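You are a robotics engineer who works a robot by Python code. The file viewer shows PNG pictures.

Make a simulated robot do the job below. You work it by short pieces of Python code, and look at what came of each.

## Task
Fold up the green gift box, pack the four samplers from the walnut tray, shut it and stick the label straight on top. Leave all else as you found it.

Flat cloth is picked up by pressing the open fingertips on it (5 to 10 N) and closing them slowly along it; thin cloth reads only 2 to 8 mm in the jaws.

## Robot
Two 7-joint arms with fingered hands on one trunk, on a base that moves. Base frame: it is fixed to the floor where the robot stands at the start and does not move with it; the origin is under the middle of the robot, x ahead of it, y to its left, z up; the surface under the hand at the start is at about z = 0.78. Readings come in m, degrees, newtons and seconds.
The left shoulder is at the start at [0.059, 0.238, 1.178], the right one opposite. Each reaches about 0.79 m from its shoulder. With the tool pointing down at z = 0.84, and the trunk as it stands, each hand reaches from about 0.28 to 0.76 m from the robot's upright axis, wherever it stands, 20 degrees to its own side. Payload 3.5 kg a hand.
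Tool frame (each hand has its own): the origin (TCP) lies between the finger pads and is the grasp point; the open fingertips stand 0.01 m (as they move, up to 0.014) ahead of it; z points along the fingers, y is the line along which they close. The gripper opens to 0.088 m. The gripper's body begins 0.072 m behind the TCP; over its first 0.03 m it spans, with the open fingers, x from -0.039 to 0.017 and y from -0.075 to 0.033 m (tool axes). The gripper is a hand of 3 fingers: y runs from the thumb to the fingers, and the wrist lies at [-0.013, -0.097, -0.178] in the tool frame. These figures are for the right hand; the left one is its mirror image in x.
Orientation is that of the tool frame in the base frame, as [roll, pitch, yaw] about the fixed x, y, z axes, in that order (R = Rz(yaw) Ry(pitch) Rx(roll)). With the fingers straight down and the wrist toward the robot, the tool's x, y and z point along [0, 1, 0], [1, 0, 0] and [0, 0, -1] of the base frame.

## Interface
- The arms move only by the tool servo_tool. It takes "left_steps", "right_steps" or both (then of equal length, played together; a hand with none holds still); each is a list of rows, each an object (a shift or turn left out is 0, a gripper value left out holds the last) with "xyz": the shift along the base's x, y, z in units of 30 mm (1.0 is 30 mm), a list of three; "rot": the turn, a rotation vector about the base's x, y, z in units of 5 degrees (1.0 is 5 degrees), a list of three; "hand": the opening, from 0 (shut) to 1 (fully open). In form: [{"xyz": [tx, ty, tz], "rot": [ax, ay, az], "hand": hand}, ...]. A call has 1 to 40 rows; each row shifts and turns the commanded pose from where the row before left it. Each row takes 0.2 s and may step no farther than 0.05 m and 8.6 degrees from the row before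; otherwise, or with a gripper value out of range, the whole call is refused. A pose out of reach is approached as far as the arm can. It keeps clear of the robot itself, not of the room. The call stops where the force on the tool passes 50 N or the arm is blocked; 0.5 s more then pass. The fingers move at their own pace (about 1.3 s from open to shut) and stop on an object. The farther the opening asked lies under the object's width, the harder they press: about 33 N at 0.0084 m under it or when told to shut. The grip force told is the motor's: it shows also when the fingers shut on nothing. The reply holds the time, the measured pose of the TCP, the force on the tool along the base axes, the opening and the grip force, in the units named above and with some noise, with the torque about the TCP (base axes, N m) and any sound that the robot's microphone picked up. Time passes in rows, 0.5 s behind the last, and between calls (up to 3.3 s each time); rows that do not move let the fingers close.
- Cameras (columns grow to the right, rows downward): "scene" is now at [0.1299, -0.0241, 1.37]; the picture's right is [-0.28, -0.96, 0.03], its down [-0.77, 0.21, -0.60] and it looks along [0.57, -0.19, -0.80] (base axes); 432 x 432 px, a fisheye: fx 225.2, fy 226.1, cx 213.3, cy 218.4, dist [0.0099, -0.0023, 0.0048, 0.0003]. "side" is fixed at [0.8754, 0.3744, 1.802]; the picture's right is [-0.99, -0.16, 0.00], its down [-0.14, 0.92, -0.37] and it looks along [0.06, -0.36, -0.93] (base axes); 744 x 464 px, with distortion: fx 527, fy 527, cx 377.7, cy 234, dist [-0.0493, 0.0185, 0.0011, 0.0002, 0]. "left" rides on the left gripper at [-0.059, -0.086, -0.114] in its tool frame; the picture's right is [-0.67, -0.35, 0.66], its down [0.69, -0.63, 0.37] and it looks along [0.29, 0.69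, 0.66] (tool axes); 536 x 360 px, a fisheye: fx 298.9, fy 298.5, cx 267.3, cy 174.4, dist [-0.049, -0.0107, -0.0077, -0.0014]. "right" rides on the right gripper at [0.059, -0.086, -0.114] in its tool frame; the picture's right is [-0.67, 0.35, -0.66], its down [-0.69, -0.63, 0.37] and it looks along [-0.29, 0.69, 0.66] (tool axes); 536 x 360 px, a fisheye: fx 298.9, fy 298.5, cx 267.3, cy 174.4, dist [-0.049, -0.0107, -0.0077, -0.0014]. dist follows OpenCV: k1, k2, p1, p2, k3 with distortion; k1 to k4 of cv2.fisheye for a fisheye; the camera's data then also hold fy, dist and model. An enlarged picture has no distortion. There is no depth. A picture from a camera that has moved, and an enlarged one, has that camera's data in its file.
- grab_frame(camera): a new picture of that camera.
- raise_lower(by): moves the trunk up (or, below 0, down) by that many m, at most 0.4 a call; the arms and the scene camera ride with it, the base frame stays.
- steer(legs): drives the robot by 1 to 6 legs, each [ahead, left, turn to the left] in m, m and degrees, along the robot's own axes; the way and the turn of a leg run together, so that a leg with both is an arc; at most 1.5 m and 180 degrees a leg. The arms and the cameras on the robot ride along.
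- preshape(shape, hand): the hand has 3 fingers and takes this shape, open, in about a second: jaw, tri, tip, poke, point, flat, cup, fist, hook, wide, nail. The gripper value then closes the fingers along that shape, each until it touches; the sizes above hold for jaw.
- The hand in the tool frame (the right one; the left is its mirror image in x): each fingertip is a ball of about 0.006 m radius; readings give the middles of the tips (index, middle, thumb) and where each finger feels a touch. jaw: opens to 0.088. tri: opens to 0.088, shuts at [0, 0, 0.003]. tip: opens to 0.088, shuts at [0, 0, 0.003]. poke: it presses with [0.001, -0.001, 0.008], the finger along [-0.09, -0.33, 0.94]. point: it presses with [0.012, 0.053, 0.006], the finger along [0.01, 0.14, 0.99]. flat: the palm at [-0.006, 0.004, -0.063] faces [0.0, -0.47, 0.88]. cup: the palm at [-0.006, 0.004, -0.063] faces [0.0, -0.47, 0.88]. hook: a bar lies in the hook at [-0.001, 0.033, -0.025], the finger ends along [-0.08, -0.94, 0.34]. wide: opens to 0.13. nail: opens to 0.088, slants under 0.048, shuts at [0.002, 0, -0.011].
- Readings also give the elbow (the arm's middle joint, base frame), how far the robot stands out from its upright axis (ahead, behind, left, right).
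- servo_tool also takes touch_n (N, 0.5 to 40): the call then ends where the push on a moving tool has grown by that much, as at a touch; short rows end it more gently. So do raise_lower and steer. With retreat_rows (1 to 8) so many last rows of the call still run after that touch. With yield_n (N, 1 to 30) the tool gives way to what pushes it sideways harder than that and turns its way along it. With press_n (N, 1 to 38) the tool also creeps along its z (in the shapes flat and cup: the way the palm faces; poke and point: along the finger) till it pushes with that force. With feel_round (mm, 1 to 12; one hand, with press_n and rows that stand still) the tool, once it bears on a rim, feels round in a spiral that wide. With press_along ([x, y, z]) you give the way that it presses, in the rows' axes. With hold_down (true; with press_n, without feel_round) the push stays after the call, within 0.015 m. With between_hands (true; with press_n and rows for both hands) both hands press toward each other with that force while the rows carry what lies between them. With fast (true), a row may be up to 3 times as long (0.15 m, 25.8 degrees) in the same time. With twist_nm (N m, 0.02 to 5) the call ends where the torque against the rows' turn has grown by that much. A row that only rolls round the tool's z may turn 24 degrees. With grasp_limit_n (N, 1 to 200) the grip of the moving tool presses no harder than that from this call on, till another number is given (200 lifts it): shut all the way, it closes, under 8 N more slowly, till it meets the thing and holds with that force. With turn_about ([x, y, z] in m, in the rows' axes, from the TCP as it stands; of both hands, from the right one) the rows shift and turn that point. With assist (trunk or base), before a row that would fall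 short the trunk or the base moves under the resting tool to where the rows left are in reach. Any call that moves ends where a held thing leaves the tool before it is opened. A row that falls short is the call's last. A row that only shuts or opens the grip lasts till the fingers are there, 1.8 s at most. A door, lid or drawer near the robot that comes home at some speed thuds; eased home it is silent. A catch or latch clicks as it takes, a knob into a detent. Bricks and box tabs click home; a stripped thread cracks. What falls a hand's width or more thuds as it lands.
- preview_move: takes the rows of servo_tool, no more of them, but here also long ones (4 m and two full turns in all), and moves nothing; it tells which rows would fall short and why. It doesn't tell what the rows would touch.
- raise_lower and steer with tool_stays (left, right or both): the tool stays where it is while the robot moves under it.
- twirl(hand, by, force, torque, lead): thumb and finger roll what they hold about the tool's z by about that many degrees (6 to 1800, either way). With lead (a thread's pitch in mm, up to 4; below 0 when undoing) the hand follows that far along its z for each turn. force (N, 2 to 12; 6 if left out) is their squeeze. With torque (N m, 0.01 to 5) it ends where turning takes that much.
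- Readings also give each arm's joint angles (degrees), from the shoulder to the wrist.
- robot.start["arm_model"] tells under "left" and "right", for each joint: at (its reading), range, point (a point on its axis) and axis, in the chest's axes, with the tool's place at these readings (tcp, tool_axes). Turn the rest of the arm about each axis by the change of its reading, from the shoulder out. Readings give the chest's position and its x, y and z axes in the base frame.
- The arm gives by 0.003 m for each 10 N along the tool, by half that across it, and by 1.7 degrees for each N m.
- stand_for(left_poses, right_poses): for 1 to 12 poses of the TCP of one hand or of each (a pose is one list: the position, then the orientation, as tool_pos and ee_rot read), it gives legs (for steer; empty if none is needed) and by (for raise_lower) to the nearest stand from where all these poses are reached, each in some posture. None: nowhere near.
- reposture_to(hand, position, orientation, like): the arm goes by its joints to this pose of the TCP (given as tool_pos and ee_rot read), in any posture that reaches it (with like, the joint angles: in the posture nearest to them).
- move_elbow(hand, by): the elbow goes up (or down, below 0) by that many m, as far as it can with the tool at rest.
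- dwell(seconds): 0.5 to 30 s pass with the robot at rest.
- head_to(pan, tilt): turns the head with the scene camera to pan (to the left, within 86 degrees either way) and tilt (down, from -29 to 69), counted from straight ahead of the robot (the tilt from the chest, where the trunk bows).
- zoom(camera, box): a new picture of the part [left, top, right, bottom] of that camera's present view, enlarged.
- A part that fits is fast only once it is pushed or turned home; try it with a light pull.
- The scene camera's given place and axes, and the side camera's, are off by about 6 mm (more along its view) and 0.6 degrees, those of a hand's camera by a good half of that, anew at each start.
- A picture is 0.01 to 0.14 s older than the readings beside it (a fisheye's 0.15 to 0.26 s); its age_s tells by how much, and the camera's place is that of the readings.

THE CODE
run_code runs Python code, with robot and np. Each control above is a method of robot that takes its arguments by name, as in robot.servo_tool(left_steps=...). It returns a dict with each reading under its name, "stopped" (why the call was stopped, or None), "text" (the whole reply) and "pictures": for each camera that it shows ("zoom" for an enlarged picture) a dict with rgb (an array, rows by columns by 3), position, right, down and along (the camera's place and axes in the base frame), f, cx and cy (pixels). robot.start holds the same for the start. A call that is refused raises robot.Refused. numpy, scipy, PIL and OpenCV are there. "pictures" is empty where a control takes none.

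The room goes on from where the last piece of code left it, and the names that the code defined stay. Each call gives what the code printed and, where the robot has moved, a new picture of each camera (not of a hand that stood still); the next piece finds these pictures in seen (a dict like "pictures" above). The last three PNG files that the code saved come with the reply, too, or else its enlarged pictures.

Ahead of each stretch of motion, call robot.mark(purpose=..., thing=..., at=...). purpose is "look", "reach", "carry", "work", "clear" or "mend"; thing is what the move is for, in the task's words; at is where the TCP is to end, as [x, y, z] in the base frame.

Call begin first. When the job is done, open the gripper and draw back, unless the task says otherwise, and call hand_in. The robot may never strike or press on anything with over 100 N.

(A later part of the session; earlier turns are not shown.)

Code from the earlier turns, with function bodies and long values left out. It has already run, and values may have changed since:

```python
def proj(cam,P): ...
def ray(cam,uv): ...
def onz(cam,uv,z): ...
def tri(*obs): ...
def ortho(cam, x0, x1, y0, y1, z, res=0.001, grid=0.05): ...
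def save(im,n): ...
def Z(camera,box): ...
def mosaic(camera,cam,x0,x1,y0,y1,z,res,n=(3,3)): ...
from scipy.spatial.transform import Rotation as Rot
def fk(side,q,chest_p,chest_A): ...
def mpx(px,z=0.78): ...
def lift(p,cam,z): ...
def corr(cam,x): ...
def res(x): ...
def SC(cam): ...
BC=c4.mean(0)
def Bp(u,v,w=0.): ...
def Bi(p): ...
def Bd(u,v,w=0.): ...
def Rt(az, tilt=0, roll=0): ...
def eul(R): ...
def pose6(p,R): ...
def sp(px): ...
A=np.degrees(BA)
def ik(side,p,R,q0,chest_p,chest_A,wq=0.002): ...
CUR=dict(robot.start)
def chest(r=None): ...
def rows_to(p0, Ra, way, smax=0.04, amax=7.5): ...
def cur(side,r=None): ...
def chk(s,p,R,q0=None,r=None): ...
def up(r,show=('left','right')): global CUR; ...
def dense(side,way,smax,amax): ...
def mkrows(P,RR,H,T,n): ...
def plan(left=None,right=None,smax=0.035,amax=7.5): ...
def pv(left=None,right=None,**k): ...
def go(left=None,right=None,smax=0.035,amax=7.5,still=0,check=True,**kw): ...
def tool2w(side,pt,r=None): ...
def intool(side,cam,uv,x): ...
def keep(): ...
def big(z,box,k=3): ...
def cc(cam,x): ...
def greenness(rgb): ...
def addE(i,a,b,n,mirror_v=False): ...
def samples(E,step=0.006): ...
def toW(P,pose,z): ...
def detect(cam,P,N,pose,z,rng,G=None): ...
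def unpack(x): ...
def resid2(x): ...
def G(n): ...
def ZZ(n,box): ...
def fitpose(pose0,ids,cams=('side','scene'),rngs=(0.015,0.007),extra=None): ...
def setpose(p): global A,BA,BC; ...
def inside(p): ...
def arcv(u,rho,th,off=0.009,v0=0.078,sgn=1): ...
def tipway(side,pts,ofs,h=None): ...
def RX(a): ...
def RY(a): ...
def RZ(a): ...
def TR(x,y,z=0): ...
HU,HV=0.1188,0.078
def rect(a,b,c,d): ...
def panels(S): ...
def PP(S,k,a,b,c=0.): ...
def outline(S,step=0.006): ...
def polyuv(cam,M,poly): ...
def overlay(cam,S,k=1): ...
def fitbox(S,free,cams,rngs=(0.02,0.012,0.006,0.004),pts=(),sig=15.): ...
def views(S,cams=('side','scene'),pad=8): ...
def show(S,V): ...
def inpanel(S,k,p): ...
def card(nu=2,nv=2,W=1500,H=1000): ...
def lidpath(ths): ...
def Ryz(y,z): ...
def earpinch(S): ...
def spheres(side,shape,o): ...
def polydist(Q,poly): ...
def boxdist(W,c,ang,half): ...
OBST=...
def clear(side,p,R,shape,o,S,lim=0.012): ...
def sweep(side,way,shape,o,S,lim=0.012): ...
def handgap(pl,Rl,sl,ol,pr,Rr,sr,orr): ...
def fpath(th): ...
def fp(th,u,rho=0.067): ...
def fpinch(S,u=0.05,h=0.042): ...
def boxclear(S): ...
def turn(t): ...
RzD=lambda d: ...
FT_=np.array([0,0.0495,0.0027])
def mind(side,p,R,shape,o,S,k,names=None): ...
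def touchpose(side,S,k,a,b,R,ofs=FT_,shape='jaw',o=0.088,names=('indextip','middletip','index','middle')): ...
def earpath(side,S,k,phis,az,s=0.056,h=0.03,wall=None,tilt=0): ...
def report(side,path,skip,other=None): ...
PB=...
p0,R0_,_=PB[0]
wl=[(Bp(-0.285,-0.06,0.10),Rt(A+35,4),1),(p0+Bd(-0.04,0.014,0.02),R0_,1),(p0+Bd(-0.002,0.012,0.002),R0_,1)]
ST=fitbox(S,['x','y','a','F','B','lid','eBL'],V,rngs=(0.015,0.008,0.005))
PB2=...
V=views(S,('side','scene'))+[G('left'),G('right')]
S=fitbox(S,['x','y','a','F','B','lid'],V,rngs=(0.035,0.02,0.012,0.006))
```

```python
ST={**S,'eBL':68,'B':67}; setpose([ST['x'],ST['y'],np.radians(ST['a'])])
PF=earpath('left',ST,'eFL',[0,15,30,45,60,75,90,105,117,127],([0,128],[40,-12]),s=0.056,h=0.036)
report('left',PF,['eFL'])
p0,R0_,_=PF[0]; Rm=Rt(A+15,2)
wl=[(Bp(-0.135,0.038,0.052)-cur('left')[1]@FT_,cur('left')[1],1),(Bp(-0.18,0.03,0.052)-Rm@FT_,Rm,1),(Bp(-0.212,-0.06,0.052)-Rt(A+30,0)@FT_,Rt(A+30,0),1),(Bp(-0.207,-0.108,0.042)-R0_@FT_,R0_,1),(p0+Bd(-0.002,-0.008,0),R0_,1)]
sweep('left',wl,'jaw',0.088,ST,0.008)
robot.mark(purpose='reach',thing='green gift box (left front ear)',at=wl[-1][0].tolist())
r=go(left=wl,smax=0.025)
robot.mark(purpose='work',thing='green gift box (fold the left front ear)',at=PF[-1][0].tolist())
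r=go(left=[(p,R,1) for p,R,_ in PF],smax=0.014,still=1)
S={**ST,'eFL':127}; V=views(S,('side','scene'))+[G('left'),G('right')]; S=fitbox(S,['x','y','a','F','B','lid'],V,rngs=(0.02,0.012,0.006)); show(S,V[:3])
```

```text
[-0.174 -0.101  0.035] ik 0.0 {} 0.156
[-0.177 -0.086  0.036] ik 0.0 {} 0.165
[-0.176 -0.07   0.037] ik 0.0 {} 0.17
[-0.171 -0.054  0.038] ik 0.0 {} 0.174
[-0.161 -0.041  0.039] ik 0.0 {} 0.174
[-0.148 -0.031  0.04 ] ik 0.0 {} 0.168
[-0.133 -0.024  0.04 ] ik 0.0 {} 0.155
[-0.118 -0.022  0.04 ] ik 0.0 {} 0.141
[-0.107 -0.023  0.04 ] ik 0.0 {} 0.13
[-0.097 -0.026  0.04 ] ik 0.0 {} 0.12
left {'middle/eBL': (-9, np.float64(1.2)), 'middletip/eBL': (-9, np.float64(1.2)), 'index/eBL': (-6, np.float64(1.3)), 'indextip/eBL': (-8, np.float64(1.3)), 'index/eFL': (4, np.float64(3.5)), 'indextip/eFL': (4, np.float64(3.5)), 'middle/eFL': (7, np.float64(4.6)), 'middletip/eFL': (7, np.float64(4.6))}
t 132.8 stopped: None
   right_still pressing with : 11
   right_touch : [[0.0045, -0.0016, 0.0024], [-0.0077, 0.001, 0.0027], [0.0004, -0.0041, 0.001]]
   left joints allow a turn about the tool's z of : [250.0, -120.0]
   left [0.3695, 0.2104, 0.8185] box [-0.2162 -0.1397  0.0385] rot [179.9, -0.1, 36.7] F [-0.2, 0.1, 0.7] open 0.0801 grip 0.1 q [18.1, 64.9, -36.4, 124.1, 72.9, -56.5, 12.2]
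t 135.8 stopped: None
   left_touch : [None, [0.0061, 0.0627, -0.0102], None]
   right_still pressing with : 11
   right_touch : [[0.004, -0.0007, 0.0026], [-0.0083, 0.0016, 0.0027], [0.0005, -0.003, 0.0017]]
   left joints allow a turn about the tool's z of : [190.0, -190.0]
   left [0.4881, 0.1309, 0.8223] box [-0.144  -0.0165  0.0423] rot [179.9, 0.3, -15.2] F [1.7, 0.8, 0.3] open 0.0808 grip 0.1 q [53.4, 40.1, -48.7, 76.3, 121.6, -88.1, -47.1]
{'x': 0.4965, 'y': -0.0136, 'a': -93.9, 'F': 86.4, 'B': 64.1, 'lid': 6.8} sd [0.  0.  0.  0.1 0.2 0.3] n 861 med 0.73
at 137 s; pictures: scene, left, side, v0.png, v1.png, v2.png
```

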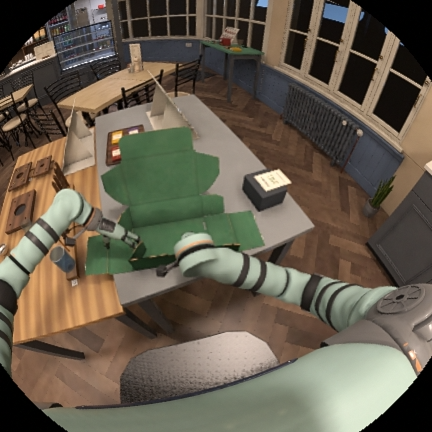

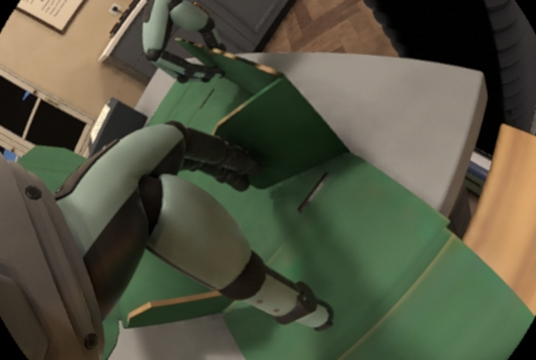

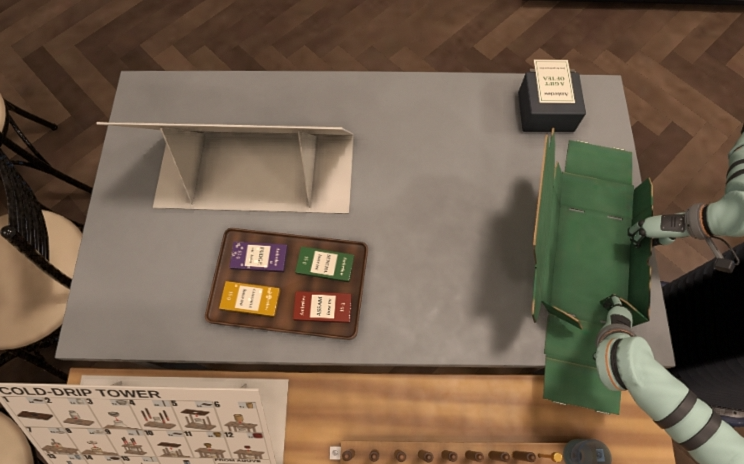

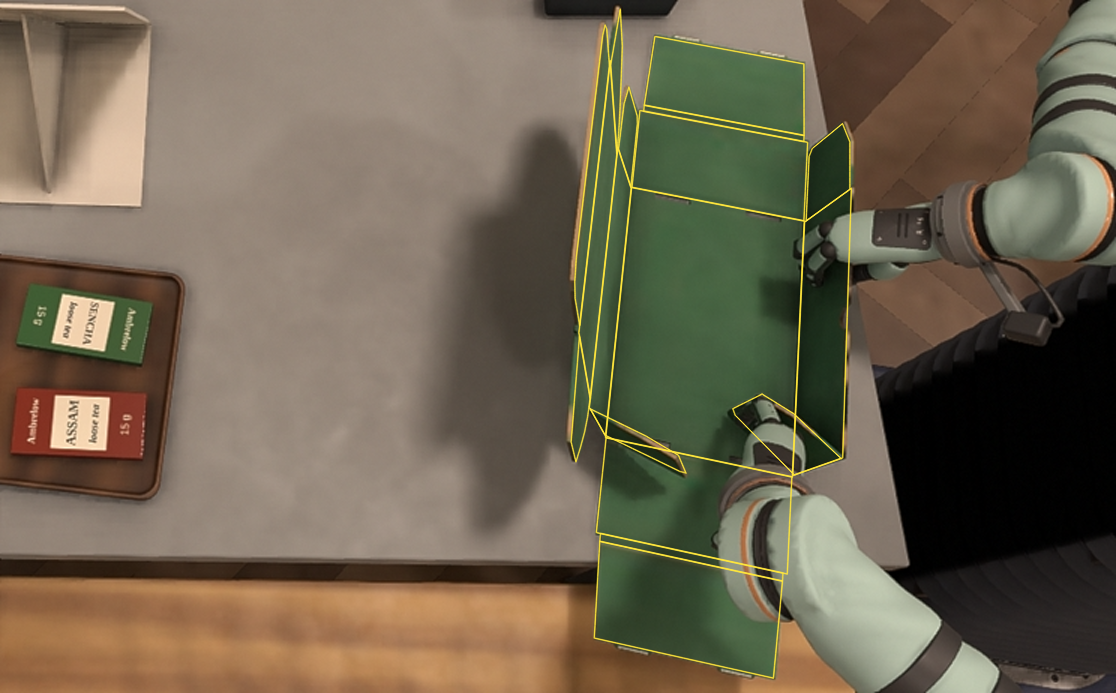

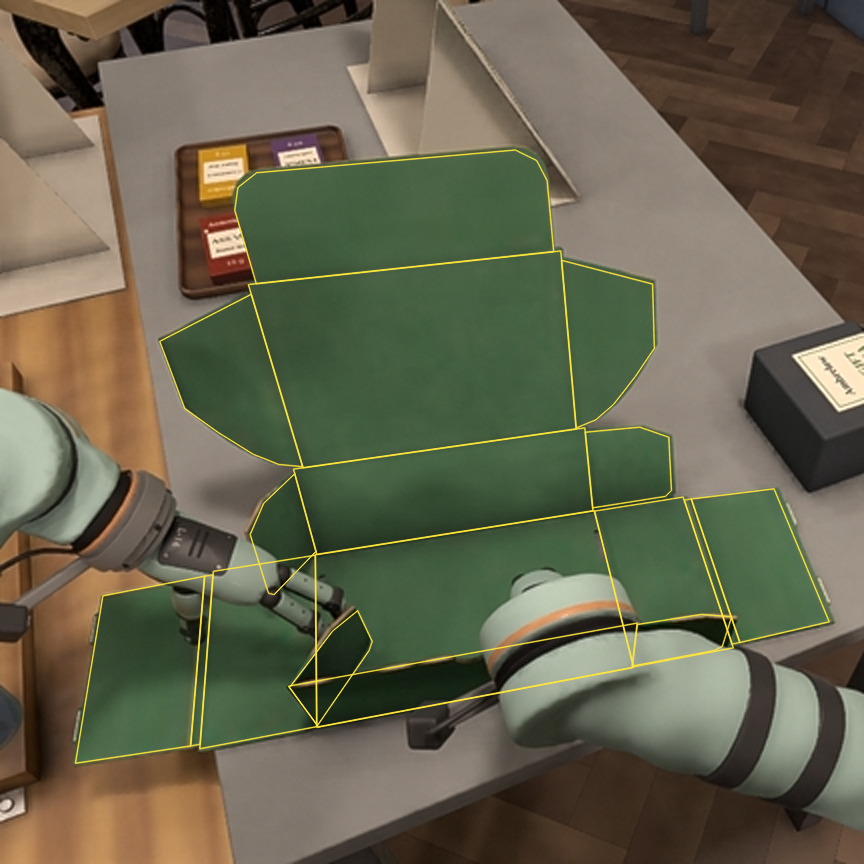

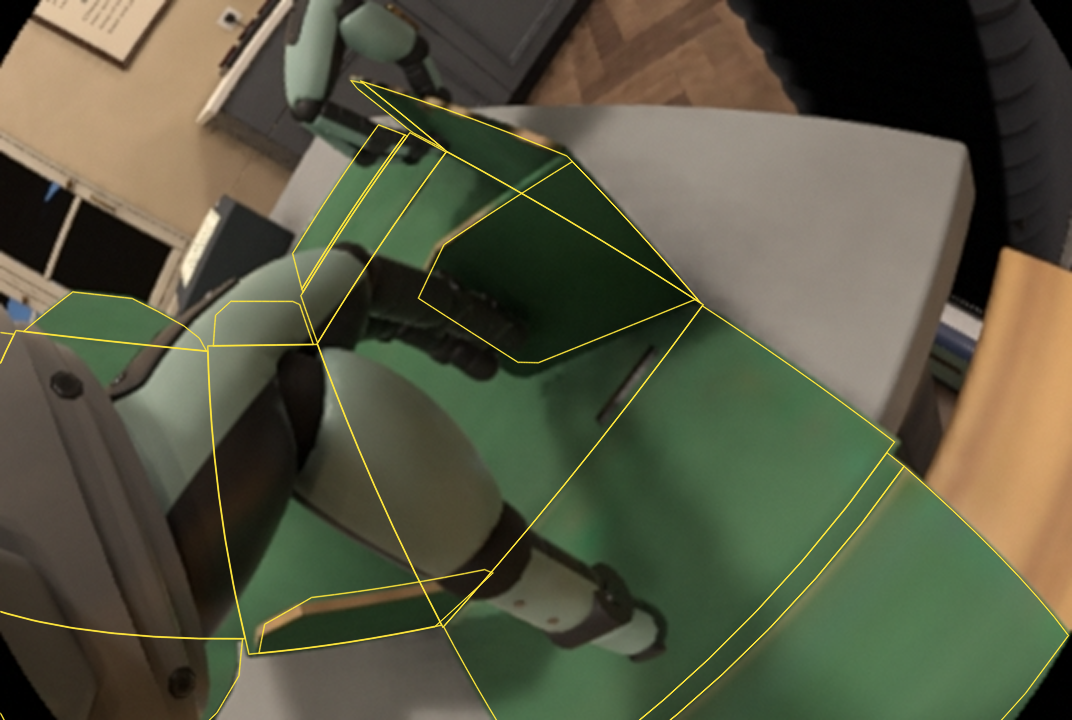

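```python
import inspect
print(S); print(ST)
a=G('side'); b=G('scene'); c=G('left')
save(a['rgb'],'a.png'); save(b['rgb'],'b.png'); save(c['rgb'],'c.png')
print(OBST)
```

```text
{'x': 0.4964630686905428, 'y': -0.013619113886693183, 'a': -93.85329306060963, 'B': 64.10834820672247, 'lid': 6.78859613945806, 'tuck': 0, 'rx': 0, 'ry': 0, 'z': 0, 'F': 86.39494500188121, 'eFL': 127, 'oL': 0, 'eBL': 68}
{'x': 0.4958967392915045, 'y': -0.013822198798725286, 'a': -93.44730411333134, 'B': 67, 'lid': 5.345944887036258, 'tuck': 0, 'rx': 0, 'ry': 0, 'z': 0, 'F': 86.35457313390934, 'eFL': 0, 'oL': 0, 'eBL': 68}
{'table': ((0.973, -0.085, 0.7645), 8.0, (0.601, 0.341, 0.015)), 'table2': ((0.93, 0.62, 0.72), 8.0, (0.66, 0.345, 0.018)), 'disp': ((0.603, -0.365, 0.818), 8.4, (0.059, 0.05, 0.04)), 'label': ((0.606, -0.4, 0.858), 8.4, (0.038, 0.057, 0.002)), 'glass': ((0.507, 0.355, 0.79), 0, (0.033, 0.033, 0.05)), 'posts': ((0.8, 0.395, 0.8), 8, (0.23, 0.012, 0.05))}
at 138 s; pictures: a.png, b.png, c.png
```

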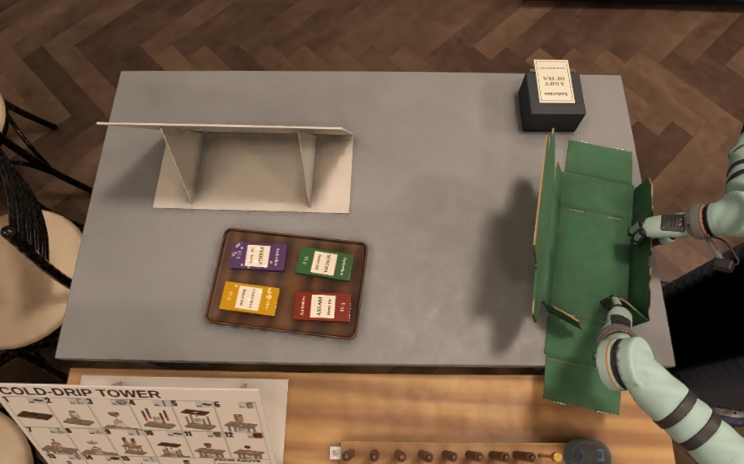

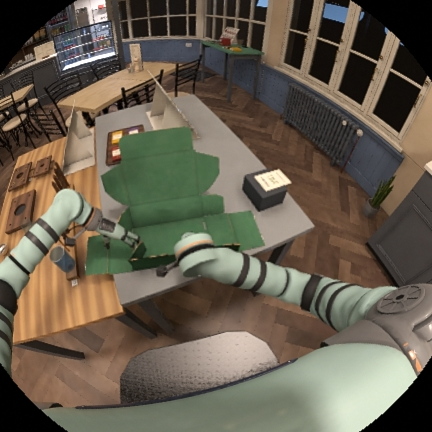

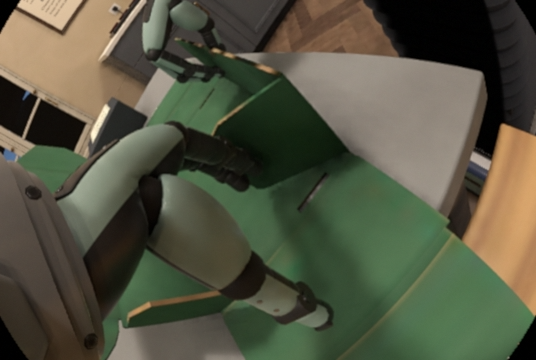

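```python
V=views(S); show(S,V)
print(cur('left'),cur('right'))
```

```text
(array([0.4881, 0.1309, 0.8223]), array([[ 9.65003266e-01, -2.62179961e-01, -5.51038998e-03],
       [-2.62185585e-01, -9.65017421e-01, -3.11459696e-04],
       [-5.23596383e-03,  1.74530444e-03, -9.99984769e-01]])) (array([ 0.4161, -0.0571,  0.8208]), array([[ 0.12360072,  0.9923274 , -0.00303244],
       [ 0.99232589, -0.12358863,  0.00389531],
       [ 0.00349065, -0.00349063, -0.99998782]]))
at 138 s; pictures: v0.png, v1.png
```

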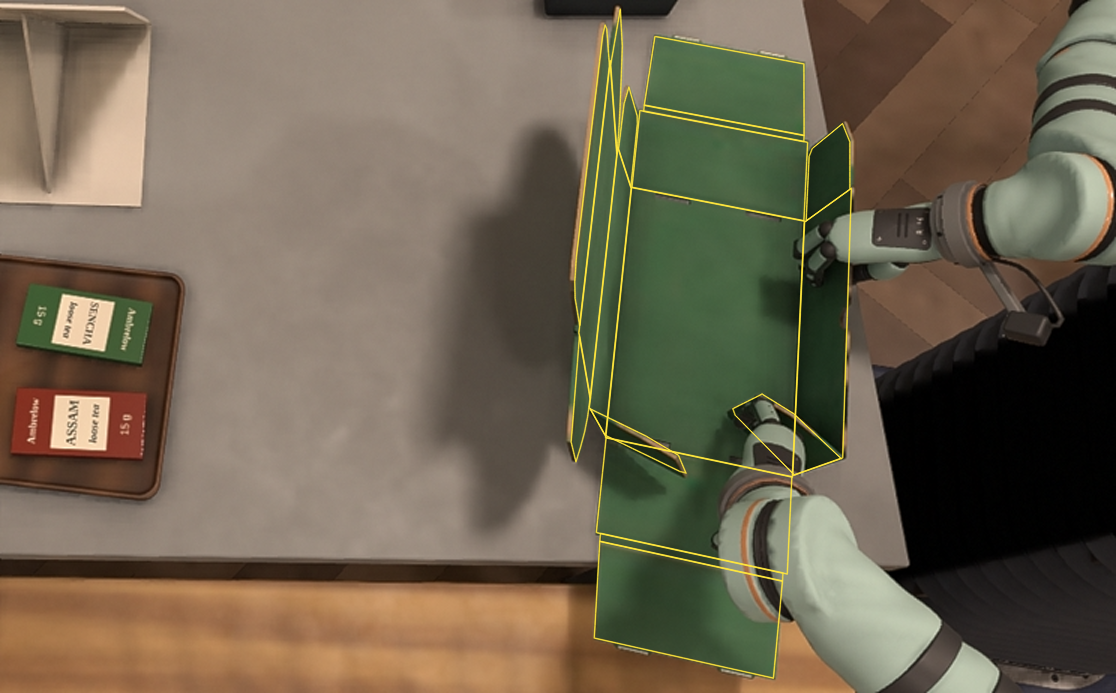

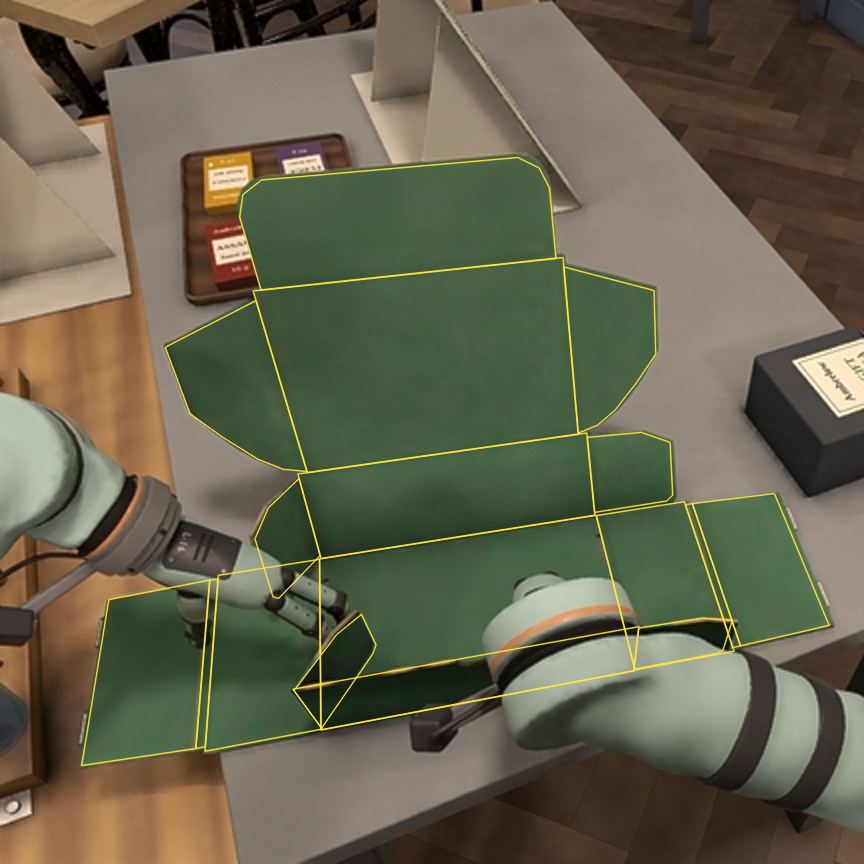

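```python
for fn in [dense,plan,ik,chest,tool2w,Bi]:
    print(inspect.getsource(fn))
r=robot.grab_frame(camera='left'); print({k:v for k,v in CUR.items() if k not in('arm_model',)})
print(BC,A)
```

```text
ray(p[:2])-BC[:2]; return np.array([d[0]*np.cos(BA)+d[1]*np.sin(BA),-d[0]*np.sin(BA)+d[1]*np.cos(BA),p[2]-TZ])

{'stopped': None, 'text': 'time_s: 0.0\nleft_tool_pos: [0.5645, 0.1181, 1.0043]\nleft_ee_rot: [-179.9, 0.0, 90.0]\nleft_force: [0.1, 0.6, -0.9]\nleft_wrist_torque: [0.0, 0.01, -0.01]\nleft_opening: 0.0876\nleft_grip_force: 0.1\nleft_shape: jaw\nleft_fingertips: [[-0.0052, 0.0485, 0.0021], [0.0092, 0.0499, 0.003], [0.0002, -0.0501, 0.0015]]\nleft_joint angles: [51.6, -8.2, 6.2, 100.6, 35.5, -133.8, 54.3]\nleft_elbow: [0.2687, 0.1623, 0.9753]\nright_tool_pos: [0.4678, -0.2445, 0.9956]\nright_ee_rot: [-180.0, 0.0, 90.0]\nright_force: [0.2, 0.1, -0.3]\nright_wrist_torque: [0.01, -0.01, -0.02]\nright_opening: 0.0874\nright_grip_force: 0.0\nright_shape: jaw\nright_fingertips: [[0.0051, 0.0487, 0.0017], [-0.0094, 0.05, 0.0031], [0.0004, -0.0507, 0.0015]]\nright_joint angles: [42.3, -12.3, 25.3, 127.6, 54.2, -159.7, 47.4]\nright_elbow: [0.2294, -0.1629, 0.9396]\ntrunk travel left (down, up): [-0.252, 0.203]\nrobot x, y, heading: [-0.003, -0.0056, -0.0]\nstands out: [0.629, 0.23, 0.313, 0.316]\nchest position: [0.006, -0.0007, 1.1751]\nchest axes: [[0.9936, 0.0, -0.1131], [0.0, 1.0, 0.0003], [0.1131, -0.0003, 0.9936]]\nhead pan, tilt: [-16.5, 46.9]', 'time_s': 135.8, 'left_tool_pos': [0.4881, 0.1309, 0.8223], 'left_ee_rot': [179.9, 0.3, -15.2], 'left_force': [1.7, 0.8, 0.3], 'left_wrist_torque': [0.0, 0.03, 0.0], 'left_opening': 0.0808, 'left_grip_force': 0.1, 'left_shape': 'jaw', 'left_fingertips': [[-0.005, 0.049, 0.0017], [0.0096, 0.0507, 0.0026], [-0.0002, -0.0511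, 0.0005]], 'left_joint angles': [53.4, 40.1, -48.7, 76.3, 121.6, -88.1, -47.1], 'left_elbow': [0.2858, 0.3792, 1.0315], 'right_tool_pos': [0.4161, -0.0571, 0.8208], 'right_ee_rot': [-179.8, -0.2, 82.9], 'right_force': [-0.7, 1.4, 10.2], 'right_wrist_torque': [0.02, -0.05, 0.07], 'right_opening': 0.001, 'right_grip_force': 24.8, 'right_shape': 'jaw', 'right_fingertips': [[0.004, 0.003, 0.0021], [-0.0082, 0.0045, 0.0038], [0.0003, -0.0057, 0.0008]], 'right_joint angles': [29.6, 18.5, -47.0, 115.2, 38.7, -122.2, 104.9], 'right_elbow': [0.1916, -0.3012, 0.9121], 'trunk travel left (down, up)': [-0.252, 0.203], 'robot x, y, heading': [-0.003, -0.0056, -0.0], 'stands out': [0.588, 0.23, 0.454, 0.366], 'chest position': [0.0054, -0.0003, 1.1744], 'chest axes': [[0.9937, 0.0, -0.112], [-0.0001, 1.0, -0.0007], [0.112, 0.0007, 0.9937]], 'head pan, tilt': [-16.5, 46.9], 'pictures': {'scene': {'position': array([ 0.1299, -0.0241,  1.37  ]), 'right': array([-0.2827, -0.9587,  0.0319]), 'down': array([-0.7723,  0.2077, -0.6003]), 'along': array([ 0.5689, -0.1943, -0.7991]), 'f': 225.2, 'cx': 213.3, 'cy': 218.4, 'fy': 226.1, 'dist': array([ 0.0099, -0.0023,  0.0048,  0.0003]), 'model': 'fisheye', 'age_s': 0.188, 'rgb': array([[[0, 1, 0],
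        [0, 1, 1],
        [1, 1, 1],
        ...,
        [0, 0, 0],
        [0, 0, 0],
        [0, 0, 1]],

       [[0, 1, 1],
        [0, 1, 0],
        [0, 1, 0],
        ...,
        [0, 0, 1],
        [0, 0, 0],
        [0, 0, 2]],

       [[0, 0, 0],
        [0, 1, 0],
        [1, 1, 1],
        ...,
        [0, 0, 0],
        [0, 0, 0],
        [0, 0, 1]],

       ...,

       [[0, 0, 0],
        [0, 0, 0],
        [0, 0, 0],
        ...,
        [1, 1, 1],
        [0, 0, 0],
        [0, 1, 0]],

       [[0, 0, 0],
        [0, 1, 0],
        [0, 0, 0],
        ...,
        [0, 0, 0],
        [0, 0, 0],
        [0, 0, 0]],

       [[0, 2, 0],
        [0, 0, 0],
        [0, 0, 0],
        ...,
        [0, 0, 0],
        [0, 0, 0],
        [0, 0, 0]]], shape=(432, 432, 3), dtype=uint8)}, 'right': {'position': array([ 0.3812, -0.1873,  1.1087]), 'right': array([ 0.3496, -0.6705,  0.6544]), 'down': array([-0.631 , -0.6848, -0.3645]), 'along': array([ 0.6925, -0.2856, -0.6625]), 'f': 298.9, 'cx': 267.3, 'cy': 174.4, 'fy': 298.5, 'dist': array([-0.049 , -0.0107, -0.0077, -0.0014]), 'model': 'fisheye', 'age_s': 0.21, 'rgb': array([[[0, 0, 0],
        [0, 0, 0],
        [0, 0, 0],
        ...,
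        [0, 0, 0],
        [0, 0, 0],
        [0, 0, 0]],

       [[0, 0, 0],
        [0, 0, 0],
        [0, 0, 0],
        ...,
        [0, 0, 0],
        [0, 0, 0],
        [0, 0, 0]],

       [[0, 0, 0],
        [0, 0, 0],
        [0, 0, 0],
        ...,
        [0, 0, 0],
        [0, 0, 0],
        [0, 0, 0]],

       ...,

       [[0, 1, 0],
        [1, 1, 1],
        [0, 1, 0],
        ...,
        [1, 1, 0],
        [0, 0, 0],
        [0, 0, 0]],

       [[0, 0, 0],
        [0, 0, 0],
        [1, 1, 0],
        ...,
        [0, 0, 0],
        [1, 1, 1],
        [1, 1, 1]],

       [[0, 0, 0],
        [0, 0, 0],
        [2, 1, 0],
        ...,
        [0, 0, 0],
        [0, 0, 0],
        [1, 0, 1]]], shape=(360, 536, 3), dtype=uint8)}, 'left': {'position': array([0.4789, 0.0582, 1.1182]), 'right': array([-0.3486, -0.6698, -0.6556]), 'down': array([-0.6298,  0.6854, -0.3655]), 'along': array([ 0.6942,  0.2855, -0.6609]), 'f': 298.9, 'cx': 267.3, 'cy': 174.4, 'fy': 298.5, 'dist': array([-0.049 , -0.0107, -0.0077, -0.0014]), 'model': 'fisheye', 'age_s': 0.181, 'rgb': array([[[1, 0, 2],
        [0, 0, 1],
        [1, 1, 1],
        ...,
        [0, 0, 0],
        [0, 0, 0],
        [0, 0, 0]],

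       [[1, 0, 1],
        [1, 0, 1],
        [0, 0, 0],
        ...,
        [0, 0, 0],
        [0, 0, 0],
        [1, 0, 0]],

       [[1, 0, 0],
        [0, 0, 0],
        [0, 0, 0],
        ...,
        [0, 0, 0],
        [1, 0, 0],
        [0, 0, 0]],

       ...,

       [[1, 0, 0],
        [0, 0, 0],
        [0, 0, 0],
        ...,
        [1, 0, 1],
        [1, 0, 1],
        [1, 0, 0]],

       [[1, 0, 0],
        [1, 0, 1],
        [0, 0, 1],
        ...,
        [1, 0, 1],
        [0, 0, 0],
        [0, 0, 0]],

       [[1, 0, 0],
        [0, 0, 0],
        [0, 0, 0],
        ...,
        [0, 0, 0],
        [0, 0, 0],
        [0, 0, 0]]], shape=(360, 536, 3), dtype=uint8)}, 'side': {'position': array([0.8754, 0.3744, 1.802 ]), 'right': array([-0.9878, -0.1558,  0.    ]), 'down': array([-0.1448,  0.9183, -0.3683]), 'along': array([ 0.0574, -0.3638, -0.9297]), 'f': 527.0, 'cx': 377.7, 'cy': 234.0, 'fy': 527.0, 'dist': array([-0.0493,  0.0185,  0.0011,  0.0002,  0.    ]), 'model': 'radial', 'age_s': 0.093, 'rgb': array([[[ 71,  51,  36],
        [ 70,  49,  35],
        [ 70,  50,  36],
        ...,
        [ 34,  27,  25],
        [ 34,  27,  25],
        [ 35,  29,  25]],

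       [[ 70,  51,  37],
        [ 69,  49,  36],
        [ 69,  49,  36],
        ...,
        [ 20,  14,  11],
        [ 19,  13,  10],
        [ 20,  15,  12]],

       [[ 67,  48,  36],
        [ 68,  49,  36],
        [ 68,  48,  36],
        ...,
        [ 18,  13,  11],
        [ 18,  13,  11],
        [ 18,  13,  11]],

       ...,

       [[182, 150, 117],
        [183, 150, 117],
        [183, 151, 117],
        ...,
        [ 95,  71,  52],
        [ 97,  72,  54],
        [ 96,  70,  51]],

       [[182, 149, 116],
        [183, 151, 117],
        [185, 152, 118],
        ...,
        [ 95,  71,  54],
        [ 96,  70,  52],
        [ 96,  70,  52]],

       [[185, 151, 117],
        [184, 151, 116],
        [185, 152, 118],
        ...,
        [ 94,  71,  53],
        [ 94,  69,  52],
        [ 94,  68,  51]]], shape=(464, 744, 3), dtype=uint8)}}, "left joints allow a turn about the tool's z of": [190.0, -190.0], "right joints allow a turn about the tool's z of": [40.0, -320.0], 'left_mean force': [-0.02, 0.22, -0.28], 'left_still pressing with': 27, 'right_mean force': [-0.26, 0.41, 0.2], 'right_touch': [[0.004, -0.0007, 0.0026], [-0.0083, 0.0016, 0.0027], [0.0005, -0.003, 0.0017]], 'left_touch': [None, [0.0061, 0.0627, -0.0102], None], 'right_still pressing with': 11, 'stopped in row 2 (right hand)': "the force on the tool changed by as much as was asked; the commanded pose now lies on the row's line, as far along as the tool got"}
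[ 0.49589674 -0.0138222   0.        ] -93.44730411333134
at 138 s; pictures: none, as the robot has not moved
```

```python
CUR.pop('pictures',None); CUR.pop('text',None)
```

```text
at 138 s; pictures: none, as the robot has not moved
```

```python
setpose([S['x'],S['y'],np.radians(S['a'])])
def THo(o): return np.array([0,-(o/2+0.0060),0.0015])
def FIo(o): return np.array([0,(o/2+0.0060),0.0027])
def rep(side,path,skip=(),lim=0.012,other=None):
    q=CUR[side+'_joint angles']; cp,cA=chest()
    for p,R,o,S2 in path:
        q,e,a,pts=ik(side,p,R,q,cp,cA)
        oth='right' if side=='left' else 'left'
        g=handgap(p,R,'jaw',o,*cur('right'),'jaw',0.003)[2] if side=='left' else handgap(*cur('left'),'jaw',0.003,p,R,'jaw',o)[2]
        print('T',Bi(p+R@THo(o)).round(3),'F',Bi(p+R@FIo(o)).round(3),'o',round(o,3),'ik',round(e,3),q.round(0),{a+'/'+b:round(v*1000) for (a,b),v in clear(side,p,R,'jaw',o,S2,lim).items() if (a,b) not in skip},g)
S1={**S,'eFL':67,'F':77}
lift=[]
for al,psi,az,tl,s,b,o in [(0,0,-22,48,0.060,-0.058,0.04),(12,10,-24,47,0.060,-0.058,0.04),(25,14,-34,45,0.060,-0.057,0.04),(40,15,-50,42,0.061,-0.055,0.04),(55,16,-66,40,0.062,-0.052,0.04),(70,18,-80,38,0.063,-0.05,0.035),(82,20,-90,36,0.063,-0.048,0.03),(89,26,-94,35,0.063,-0.046,0.025)]:
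    S2={**S1,'oL':al,'iL':psi,'eFL':max(67,np.interp(al,[27,50,70,90],[67,80,86,90])),'eBL':max(68,np.interp(al,[53,70,90],[68,79,90]))}
    R=Rt(az,tl); p=touchpose('left',S2,'iL',-s,b,R,THo(o),'jaw',o,('thumb','thumbtip')); lift.append((p,R,o,S2))
rep('left',lift)
```

```text
T [-0.266 -0.058 -0.014] F [-0.255 -0.024  0.024] o 0.04 ik 0.0 [ -5.  11.   5.  97. 106. -32. -79.] {'thumb/iL': 0, 'thumbtip/iL': 0} 0.234
T [-0.265 -0.058  0.031] F [-0.252 -0.024  0.068] o 0.04 ik 0.0 [ -5.  15.   5. 106.  91. -33. -58.] {'thumb/iL': 0, 'thumbtip/iL': 0} 0.216
T [-0.25  -0.057  0.069] F [-0.231 -0.024  0.105] o 0.04 ik 0.0 [ -2.  24.   3. 110.  92. -40. -46.] {'thumb/iL': 0, 'thumbtip/iL': 0} 0.213
T [-0.227 -0.055  0.103] F [-0.199 -0.028  0.137] o 0.04 ik 0.0 [  6.  33.  -1. 109. 105. -53. -42.] {'thumb/iL': 5, 'thumbtip/iL': 0} 0.194
T [-0.197 -0.052  0.129] F [-0.161 -0.033  0.161] o 0.04 ik 0.0 [ 16.  38.  -6. 104. 119. -65. -41.] {'thumb/iL': 11, 'thumbtip/iL': 0} 0.162
T [-0.159 -0.05   0.146] F [-0.122 -0.041  0.174] o 0.035 ik 0.0 [ 26.  38. -12.  99. 128. -76. -40.] {'thumbtip/iL': 0} 0.13
T [-0.125 -0.048  0.151] F [-0.091 -0.046  0.175] o 0.03 ik 0.0 [ 34.  37. -18.  94. 132. -83. -40.] {'thumbtip/iL': 0} 0.108
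T [-0.1   -0.046  0.149] F [-0.069 -0.046  0.169] o 0.025 ik 0.0 [ 37.  34. -21.  92. 132. -85. -40.] {'thumbtip/iL': 0} 0.098
at 138 s; pictures: none, as the robot has not moved
```

```python
def byT(T,az,tl,o): R=Rt(az,tl); return Bp(*T)-R@THo(o),R,o/0.088
pl,Rl=cur('left')
wayL=[(pl+Bd(-0.035,-0.002,0.008),Rt(-100,6),0.9,2),byT((-0.255,-0.065,0.055),-72,24,0.06),byT((-0.272,-0.098,0.012),-36,42,0.044),byT((-0.272,-0.092,-0.017),-22,48,0.04)]
def rotF(side,S,dF):
    p,R=cur(side); c=Bp(0,-HV,0.0008); Q=Rot.from_rotvec(np.radians(-dF)*Bd(1,0,0)).as_matrix(); return c+Q@(p-c),Q@R
pr,Rr=rotF('right',S,-9.4); print(Bi(pr),Bi(cur('right')[0]))
sweep('left',wayL,'jaw',0.06,S1)
pv(left=wayL,right=[(pr,Rr,None)])
```

```text
[ 0.04878315 -0.08380238  0.04038385] [ 0.04878315 -0.0772594   0.0408    ]
left {'index/eFL': (-8, np.float64(1.1)), 'indextip/eFL': (-8, np.float64(1.1)), 'middletip/eFL': (-2, np.float64(1.1)), 'middle/eFL': (0, np.float64(1.2)), 'thumbtip/table2': (11, np.float64(4.0))}
every row is in reach
left fingertips at the last pose, as now bent (base frame): [[0.468, 0.24, 0.818], [0.475, 0.253, 0.818], [0.407, 0.27, 0.745]]
right fingertips at the last pose, as now bent (base frame): [[0.413, -0.054, 0.817], [0.413, -0.066, 0.816], [0.404, -0.056, 0.816]]
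at 138 s; pictures: scene, side
```

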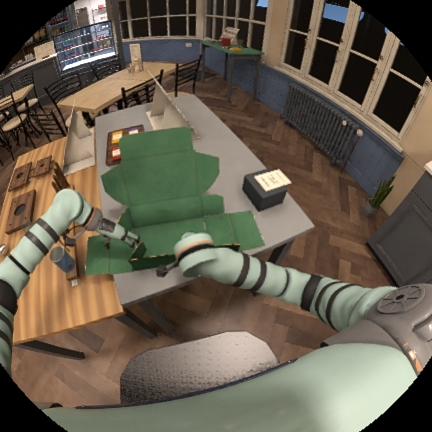

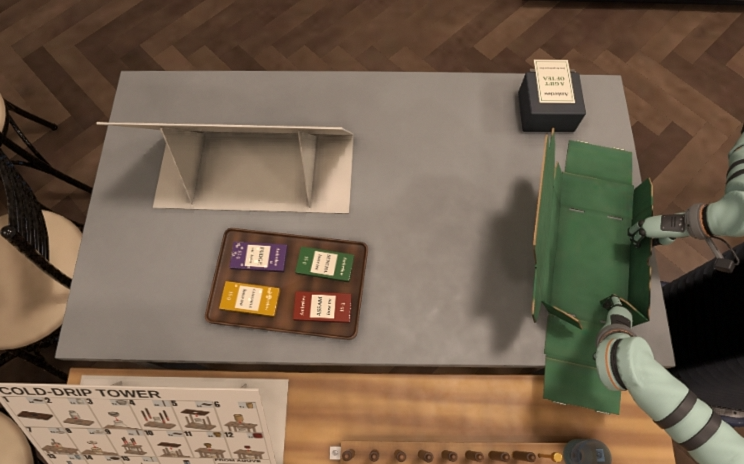

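```python
robot.mark(purpose='reach',thing='left side wall of the green gift box',at=[float(x) for x in wayL[-1][0]])
r=go(left=wayL,right=[(pr,Rr,None)],smax=0.03)
S=fitbox(S1,['x','y','a','F','B','eFL','eBL','oL','iL'],V:=views(S1)+[G('left')]); show(S,V)
```

```text
t 140.8 stopped: None
   right_touch : [[0.0045, -0.0003, 0.0035], [-0.0076, 0.0013, 0.0028], [0.0014, -0.0029, 0.001]]
   left joints allow a turn about the tool's z of : [360.0, -260.0]
   right joints allow a turn about the tool's z of : [40.0, -100.0]
   left [0.4356, 0.257, 0.7822] box [-0.2659 -0.0789  0.0022] rot [132.1, -0.1, 68.2] F [0.0, 0.0, 0.7] open 0.0404 grip 0.0 q [-11.3, 17.3, 0.5, 101.1, 116.0, -25.8, -87.9]
   right [0.4081, -0.0573, 0.8199] box [ 0.0495 -0.0852  0.0399] rot [170.6, -0.7, 82.9] F [-0.5, 1.5, 6.0] open 0.001 grip 25.1 q [28.1, 21.6, -54.3, 118.3, 25.4, -116.7, 107.9]
{'x': 0.496, 'y': -0.0143, 'a': -93.8, 'F': 75.8, 'B': 63.9, 'eFL': 67.8, 'eBL': 65.6, 'oL': 0.8, 'iL': 0.4} sd [0.  0.  0.  0.2 0.  0.7 0.5 0.1 0.4] n 806 med 0.95
at 141 s; pictures: scene, right, left, side, v0.png, v1.png, v2.png
```

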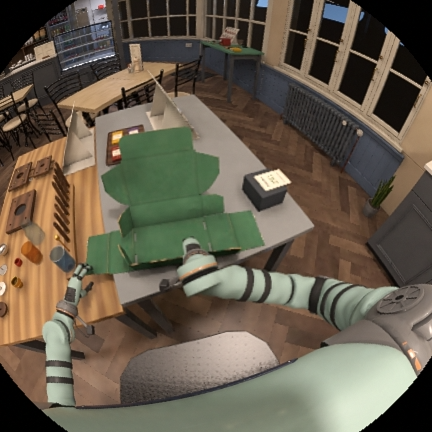

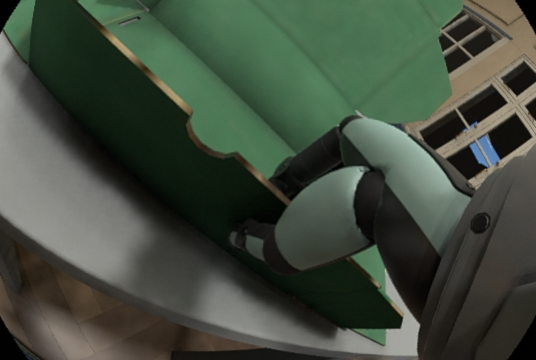

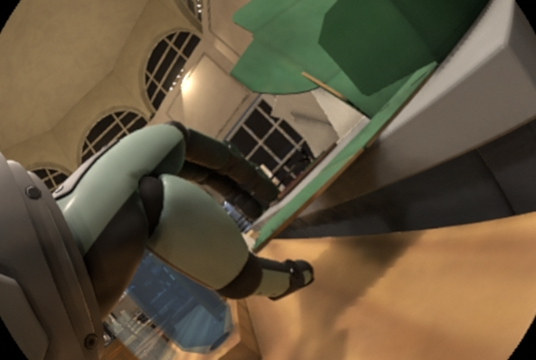

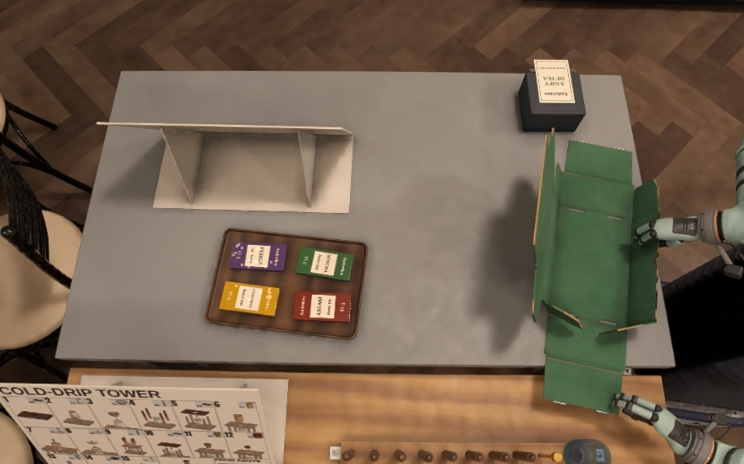

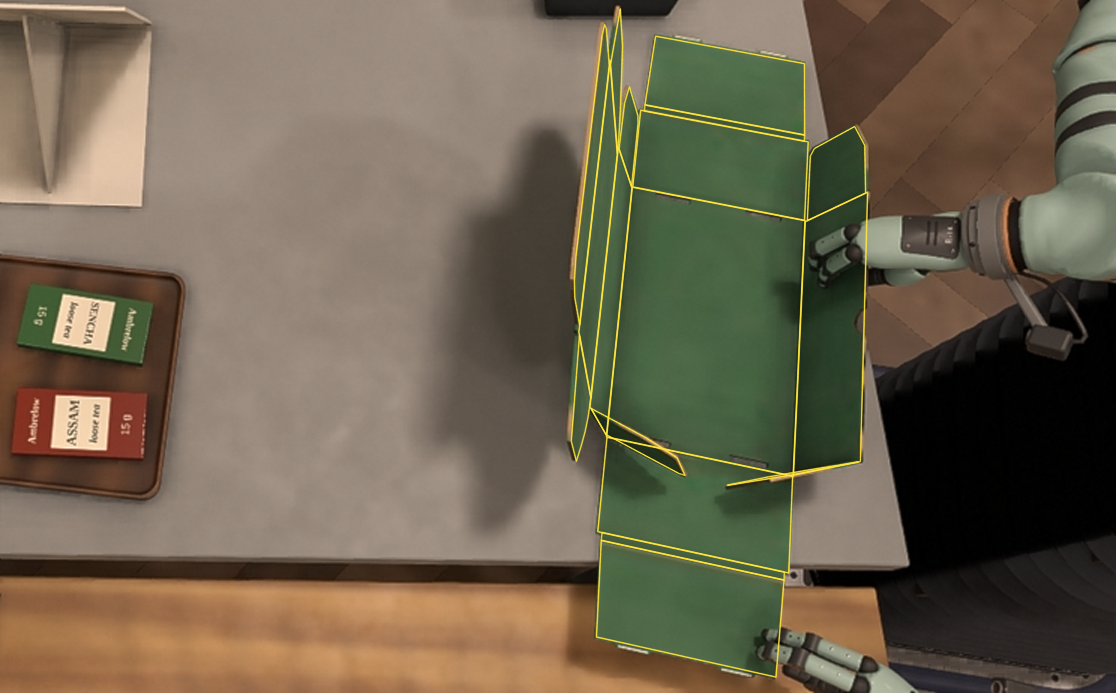

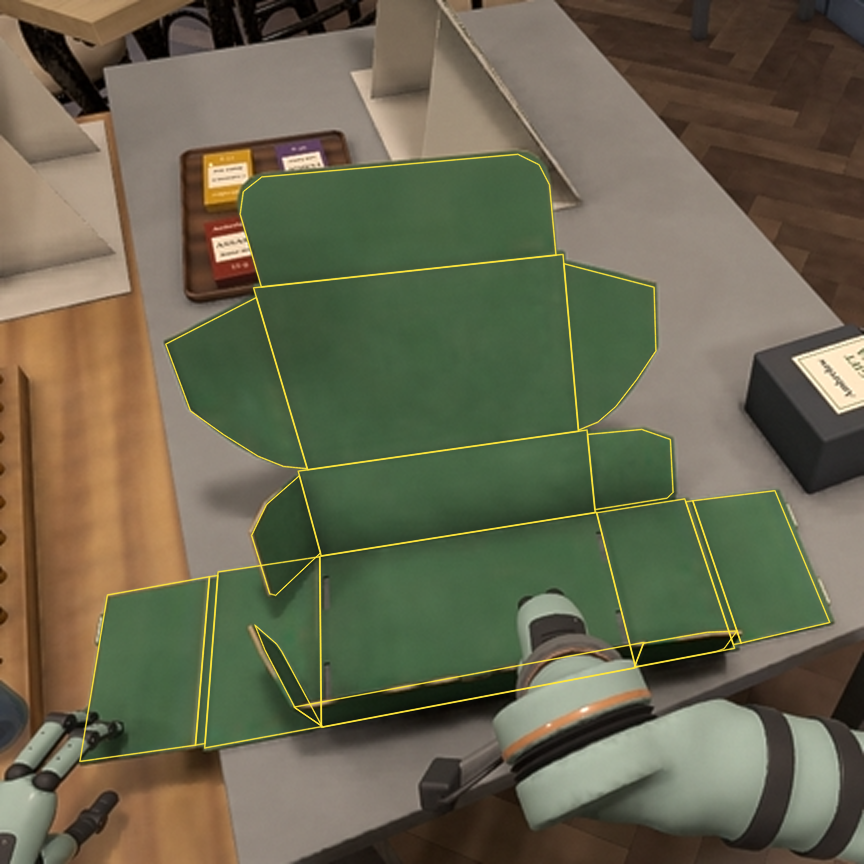

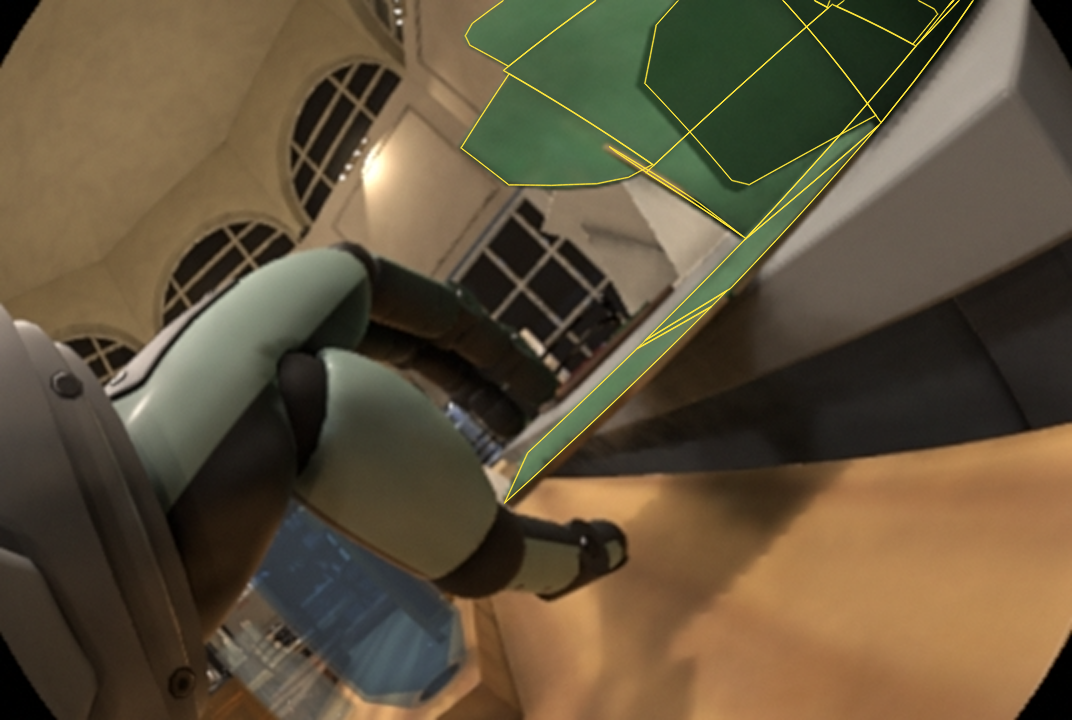

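```python
setpose([S['x'],S['y'],np.radians(S['a'])]); S1={**S,'oL':0,'iL':0}
def liftpath(S1,keys):
    out=[]
    for al,psi,az,tl,s,b,o in keys:
        S2={**S1,'oL':al,'iL':psi,'eFL':max(67,np.interp(al,[27,50,70,90],[67,80,86,90])),'eBL':max(66,np.interp(al,[53,70,90],[66,79,90]))}
        R=Rt(az,tl); p=touchpose('left',S2,'iL',-s,b,R,THo(o),'jaw',o,('thumb','thumbtip')); out.append((p,R,o,S2))
    return out
lift=liftpath(S1,[(0,0,-22,48,0.060,-0.057,0.04),(12,10,-24,47,0.060,-0.057,0.04),(25,14,-34,45,0.060,-0.056,0.04),(40,15,-50,42,0.061,-0.055,0.04),(55,16,-66,40,0.062,-0.052,0.04),(68,18,-79,38,0.062,-0.05,0.04)])
way=[(lift[0][0]-[0,0,0.003],lift[0][1],None,1.5)]+[(p,R,None,1.5) for p,R,o,_ in lift[1:]]
robot.mark(purpose='work',thing='left side wall of the green gift box',at=[float(x) for x in way[-1][0]])
r=go(left=way,smax=0.025)
print(CUR['right_force'],CUR['right_tool_pos'])
S=fitbox(lift[-1][3],['x','y','a','F','B','oL','iL'],V:=views(lift[-1][3])+[G('left')]); show(S,V)
```

```text
t 143.6 stopped: None
   left_touch : [None, None, [-0.0018, -0.0225, 0.005]]
   right_touch : [[0.0042, -0.0003, 0.0026], [-0.0081, 0.0012, 0.0026], [0.0009, -0.0029, 0.0006]]
   left joints allow a turn about the tool's z of : [210.0, -30.0]
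   left [0.4632, 0.1336, 0.9412] box [-0.1453 -0.0427  0.1612] rot [142.1, 0.2, 10.7] F [0.7, 0.2, -0.3] open 0.0401 grip 0.1 q [30.1, 51.6, -26.0, 100.1, 136.8, -59.4, -51.9]
[1.0, 0.5, 4.5] [0.4099, -0.0574, 0.8199]
{'x': 0.5009, 'y': -0.0189, 'a': -96.3, 'F': 71.4, 'B': 61.0, 'oL': 66.5, 'iL': 16.6} sd [0.  0.  0.  0.2 0.  0.1 0.2] n 798 med 0.84
at 144 s; pictures: scene, left, side, v0.png, v1.png, v2.png
```

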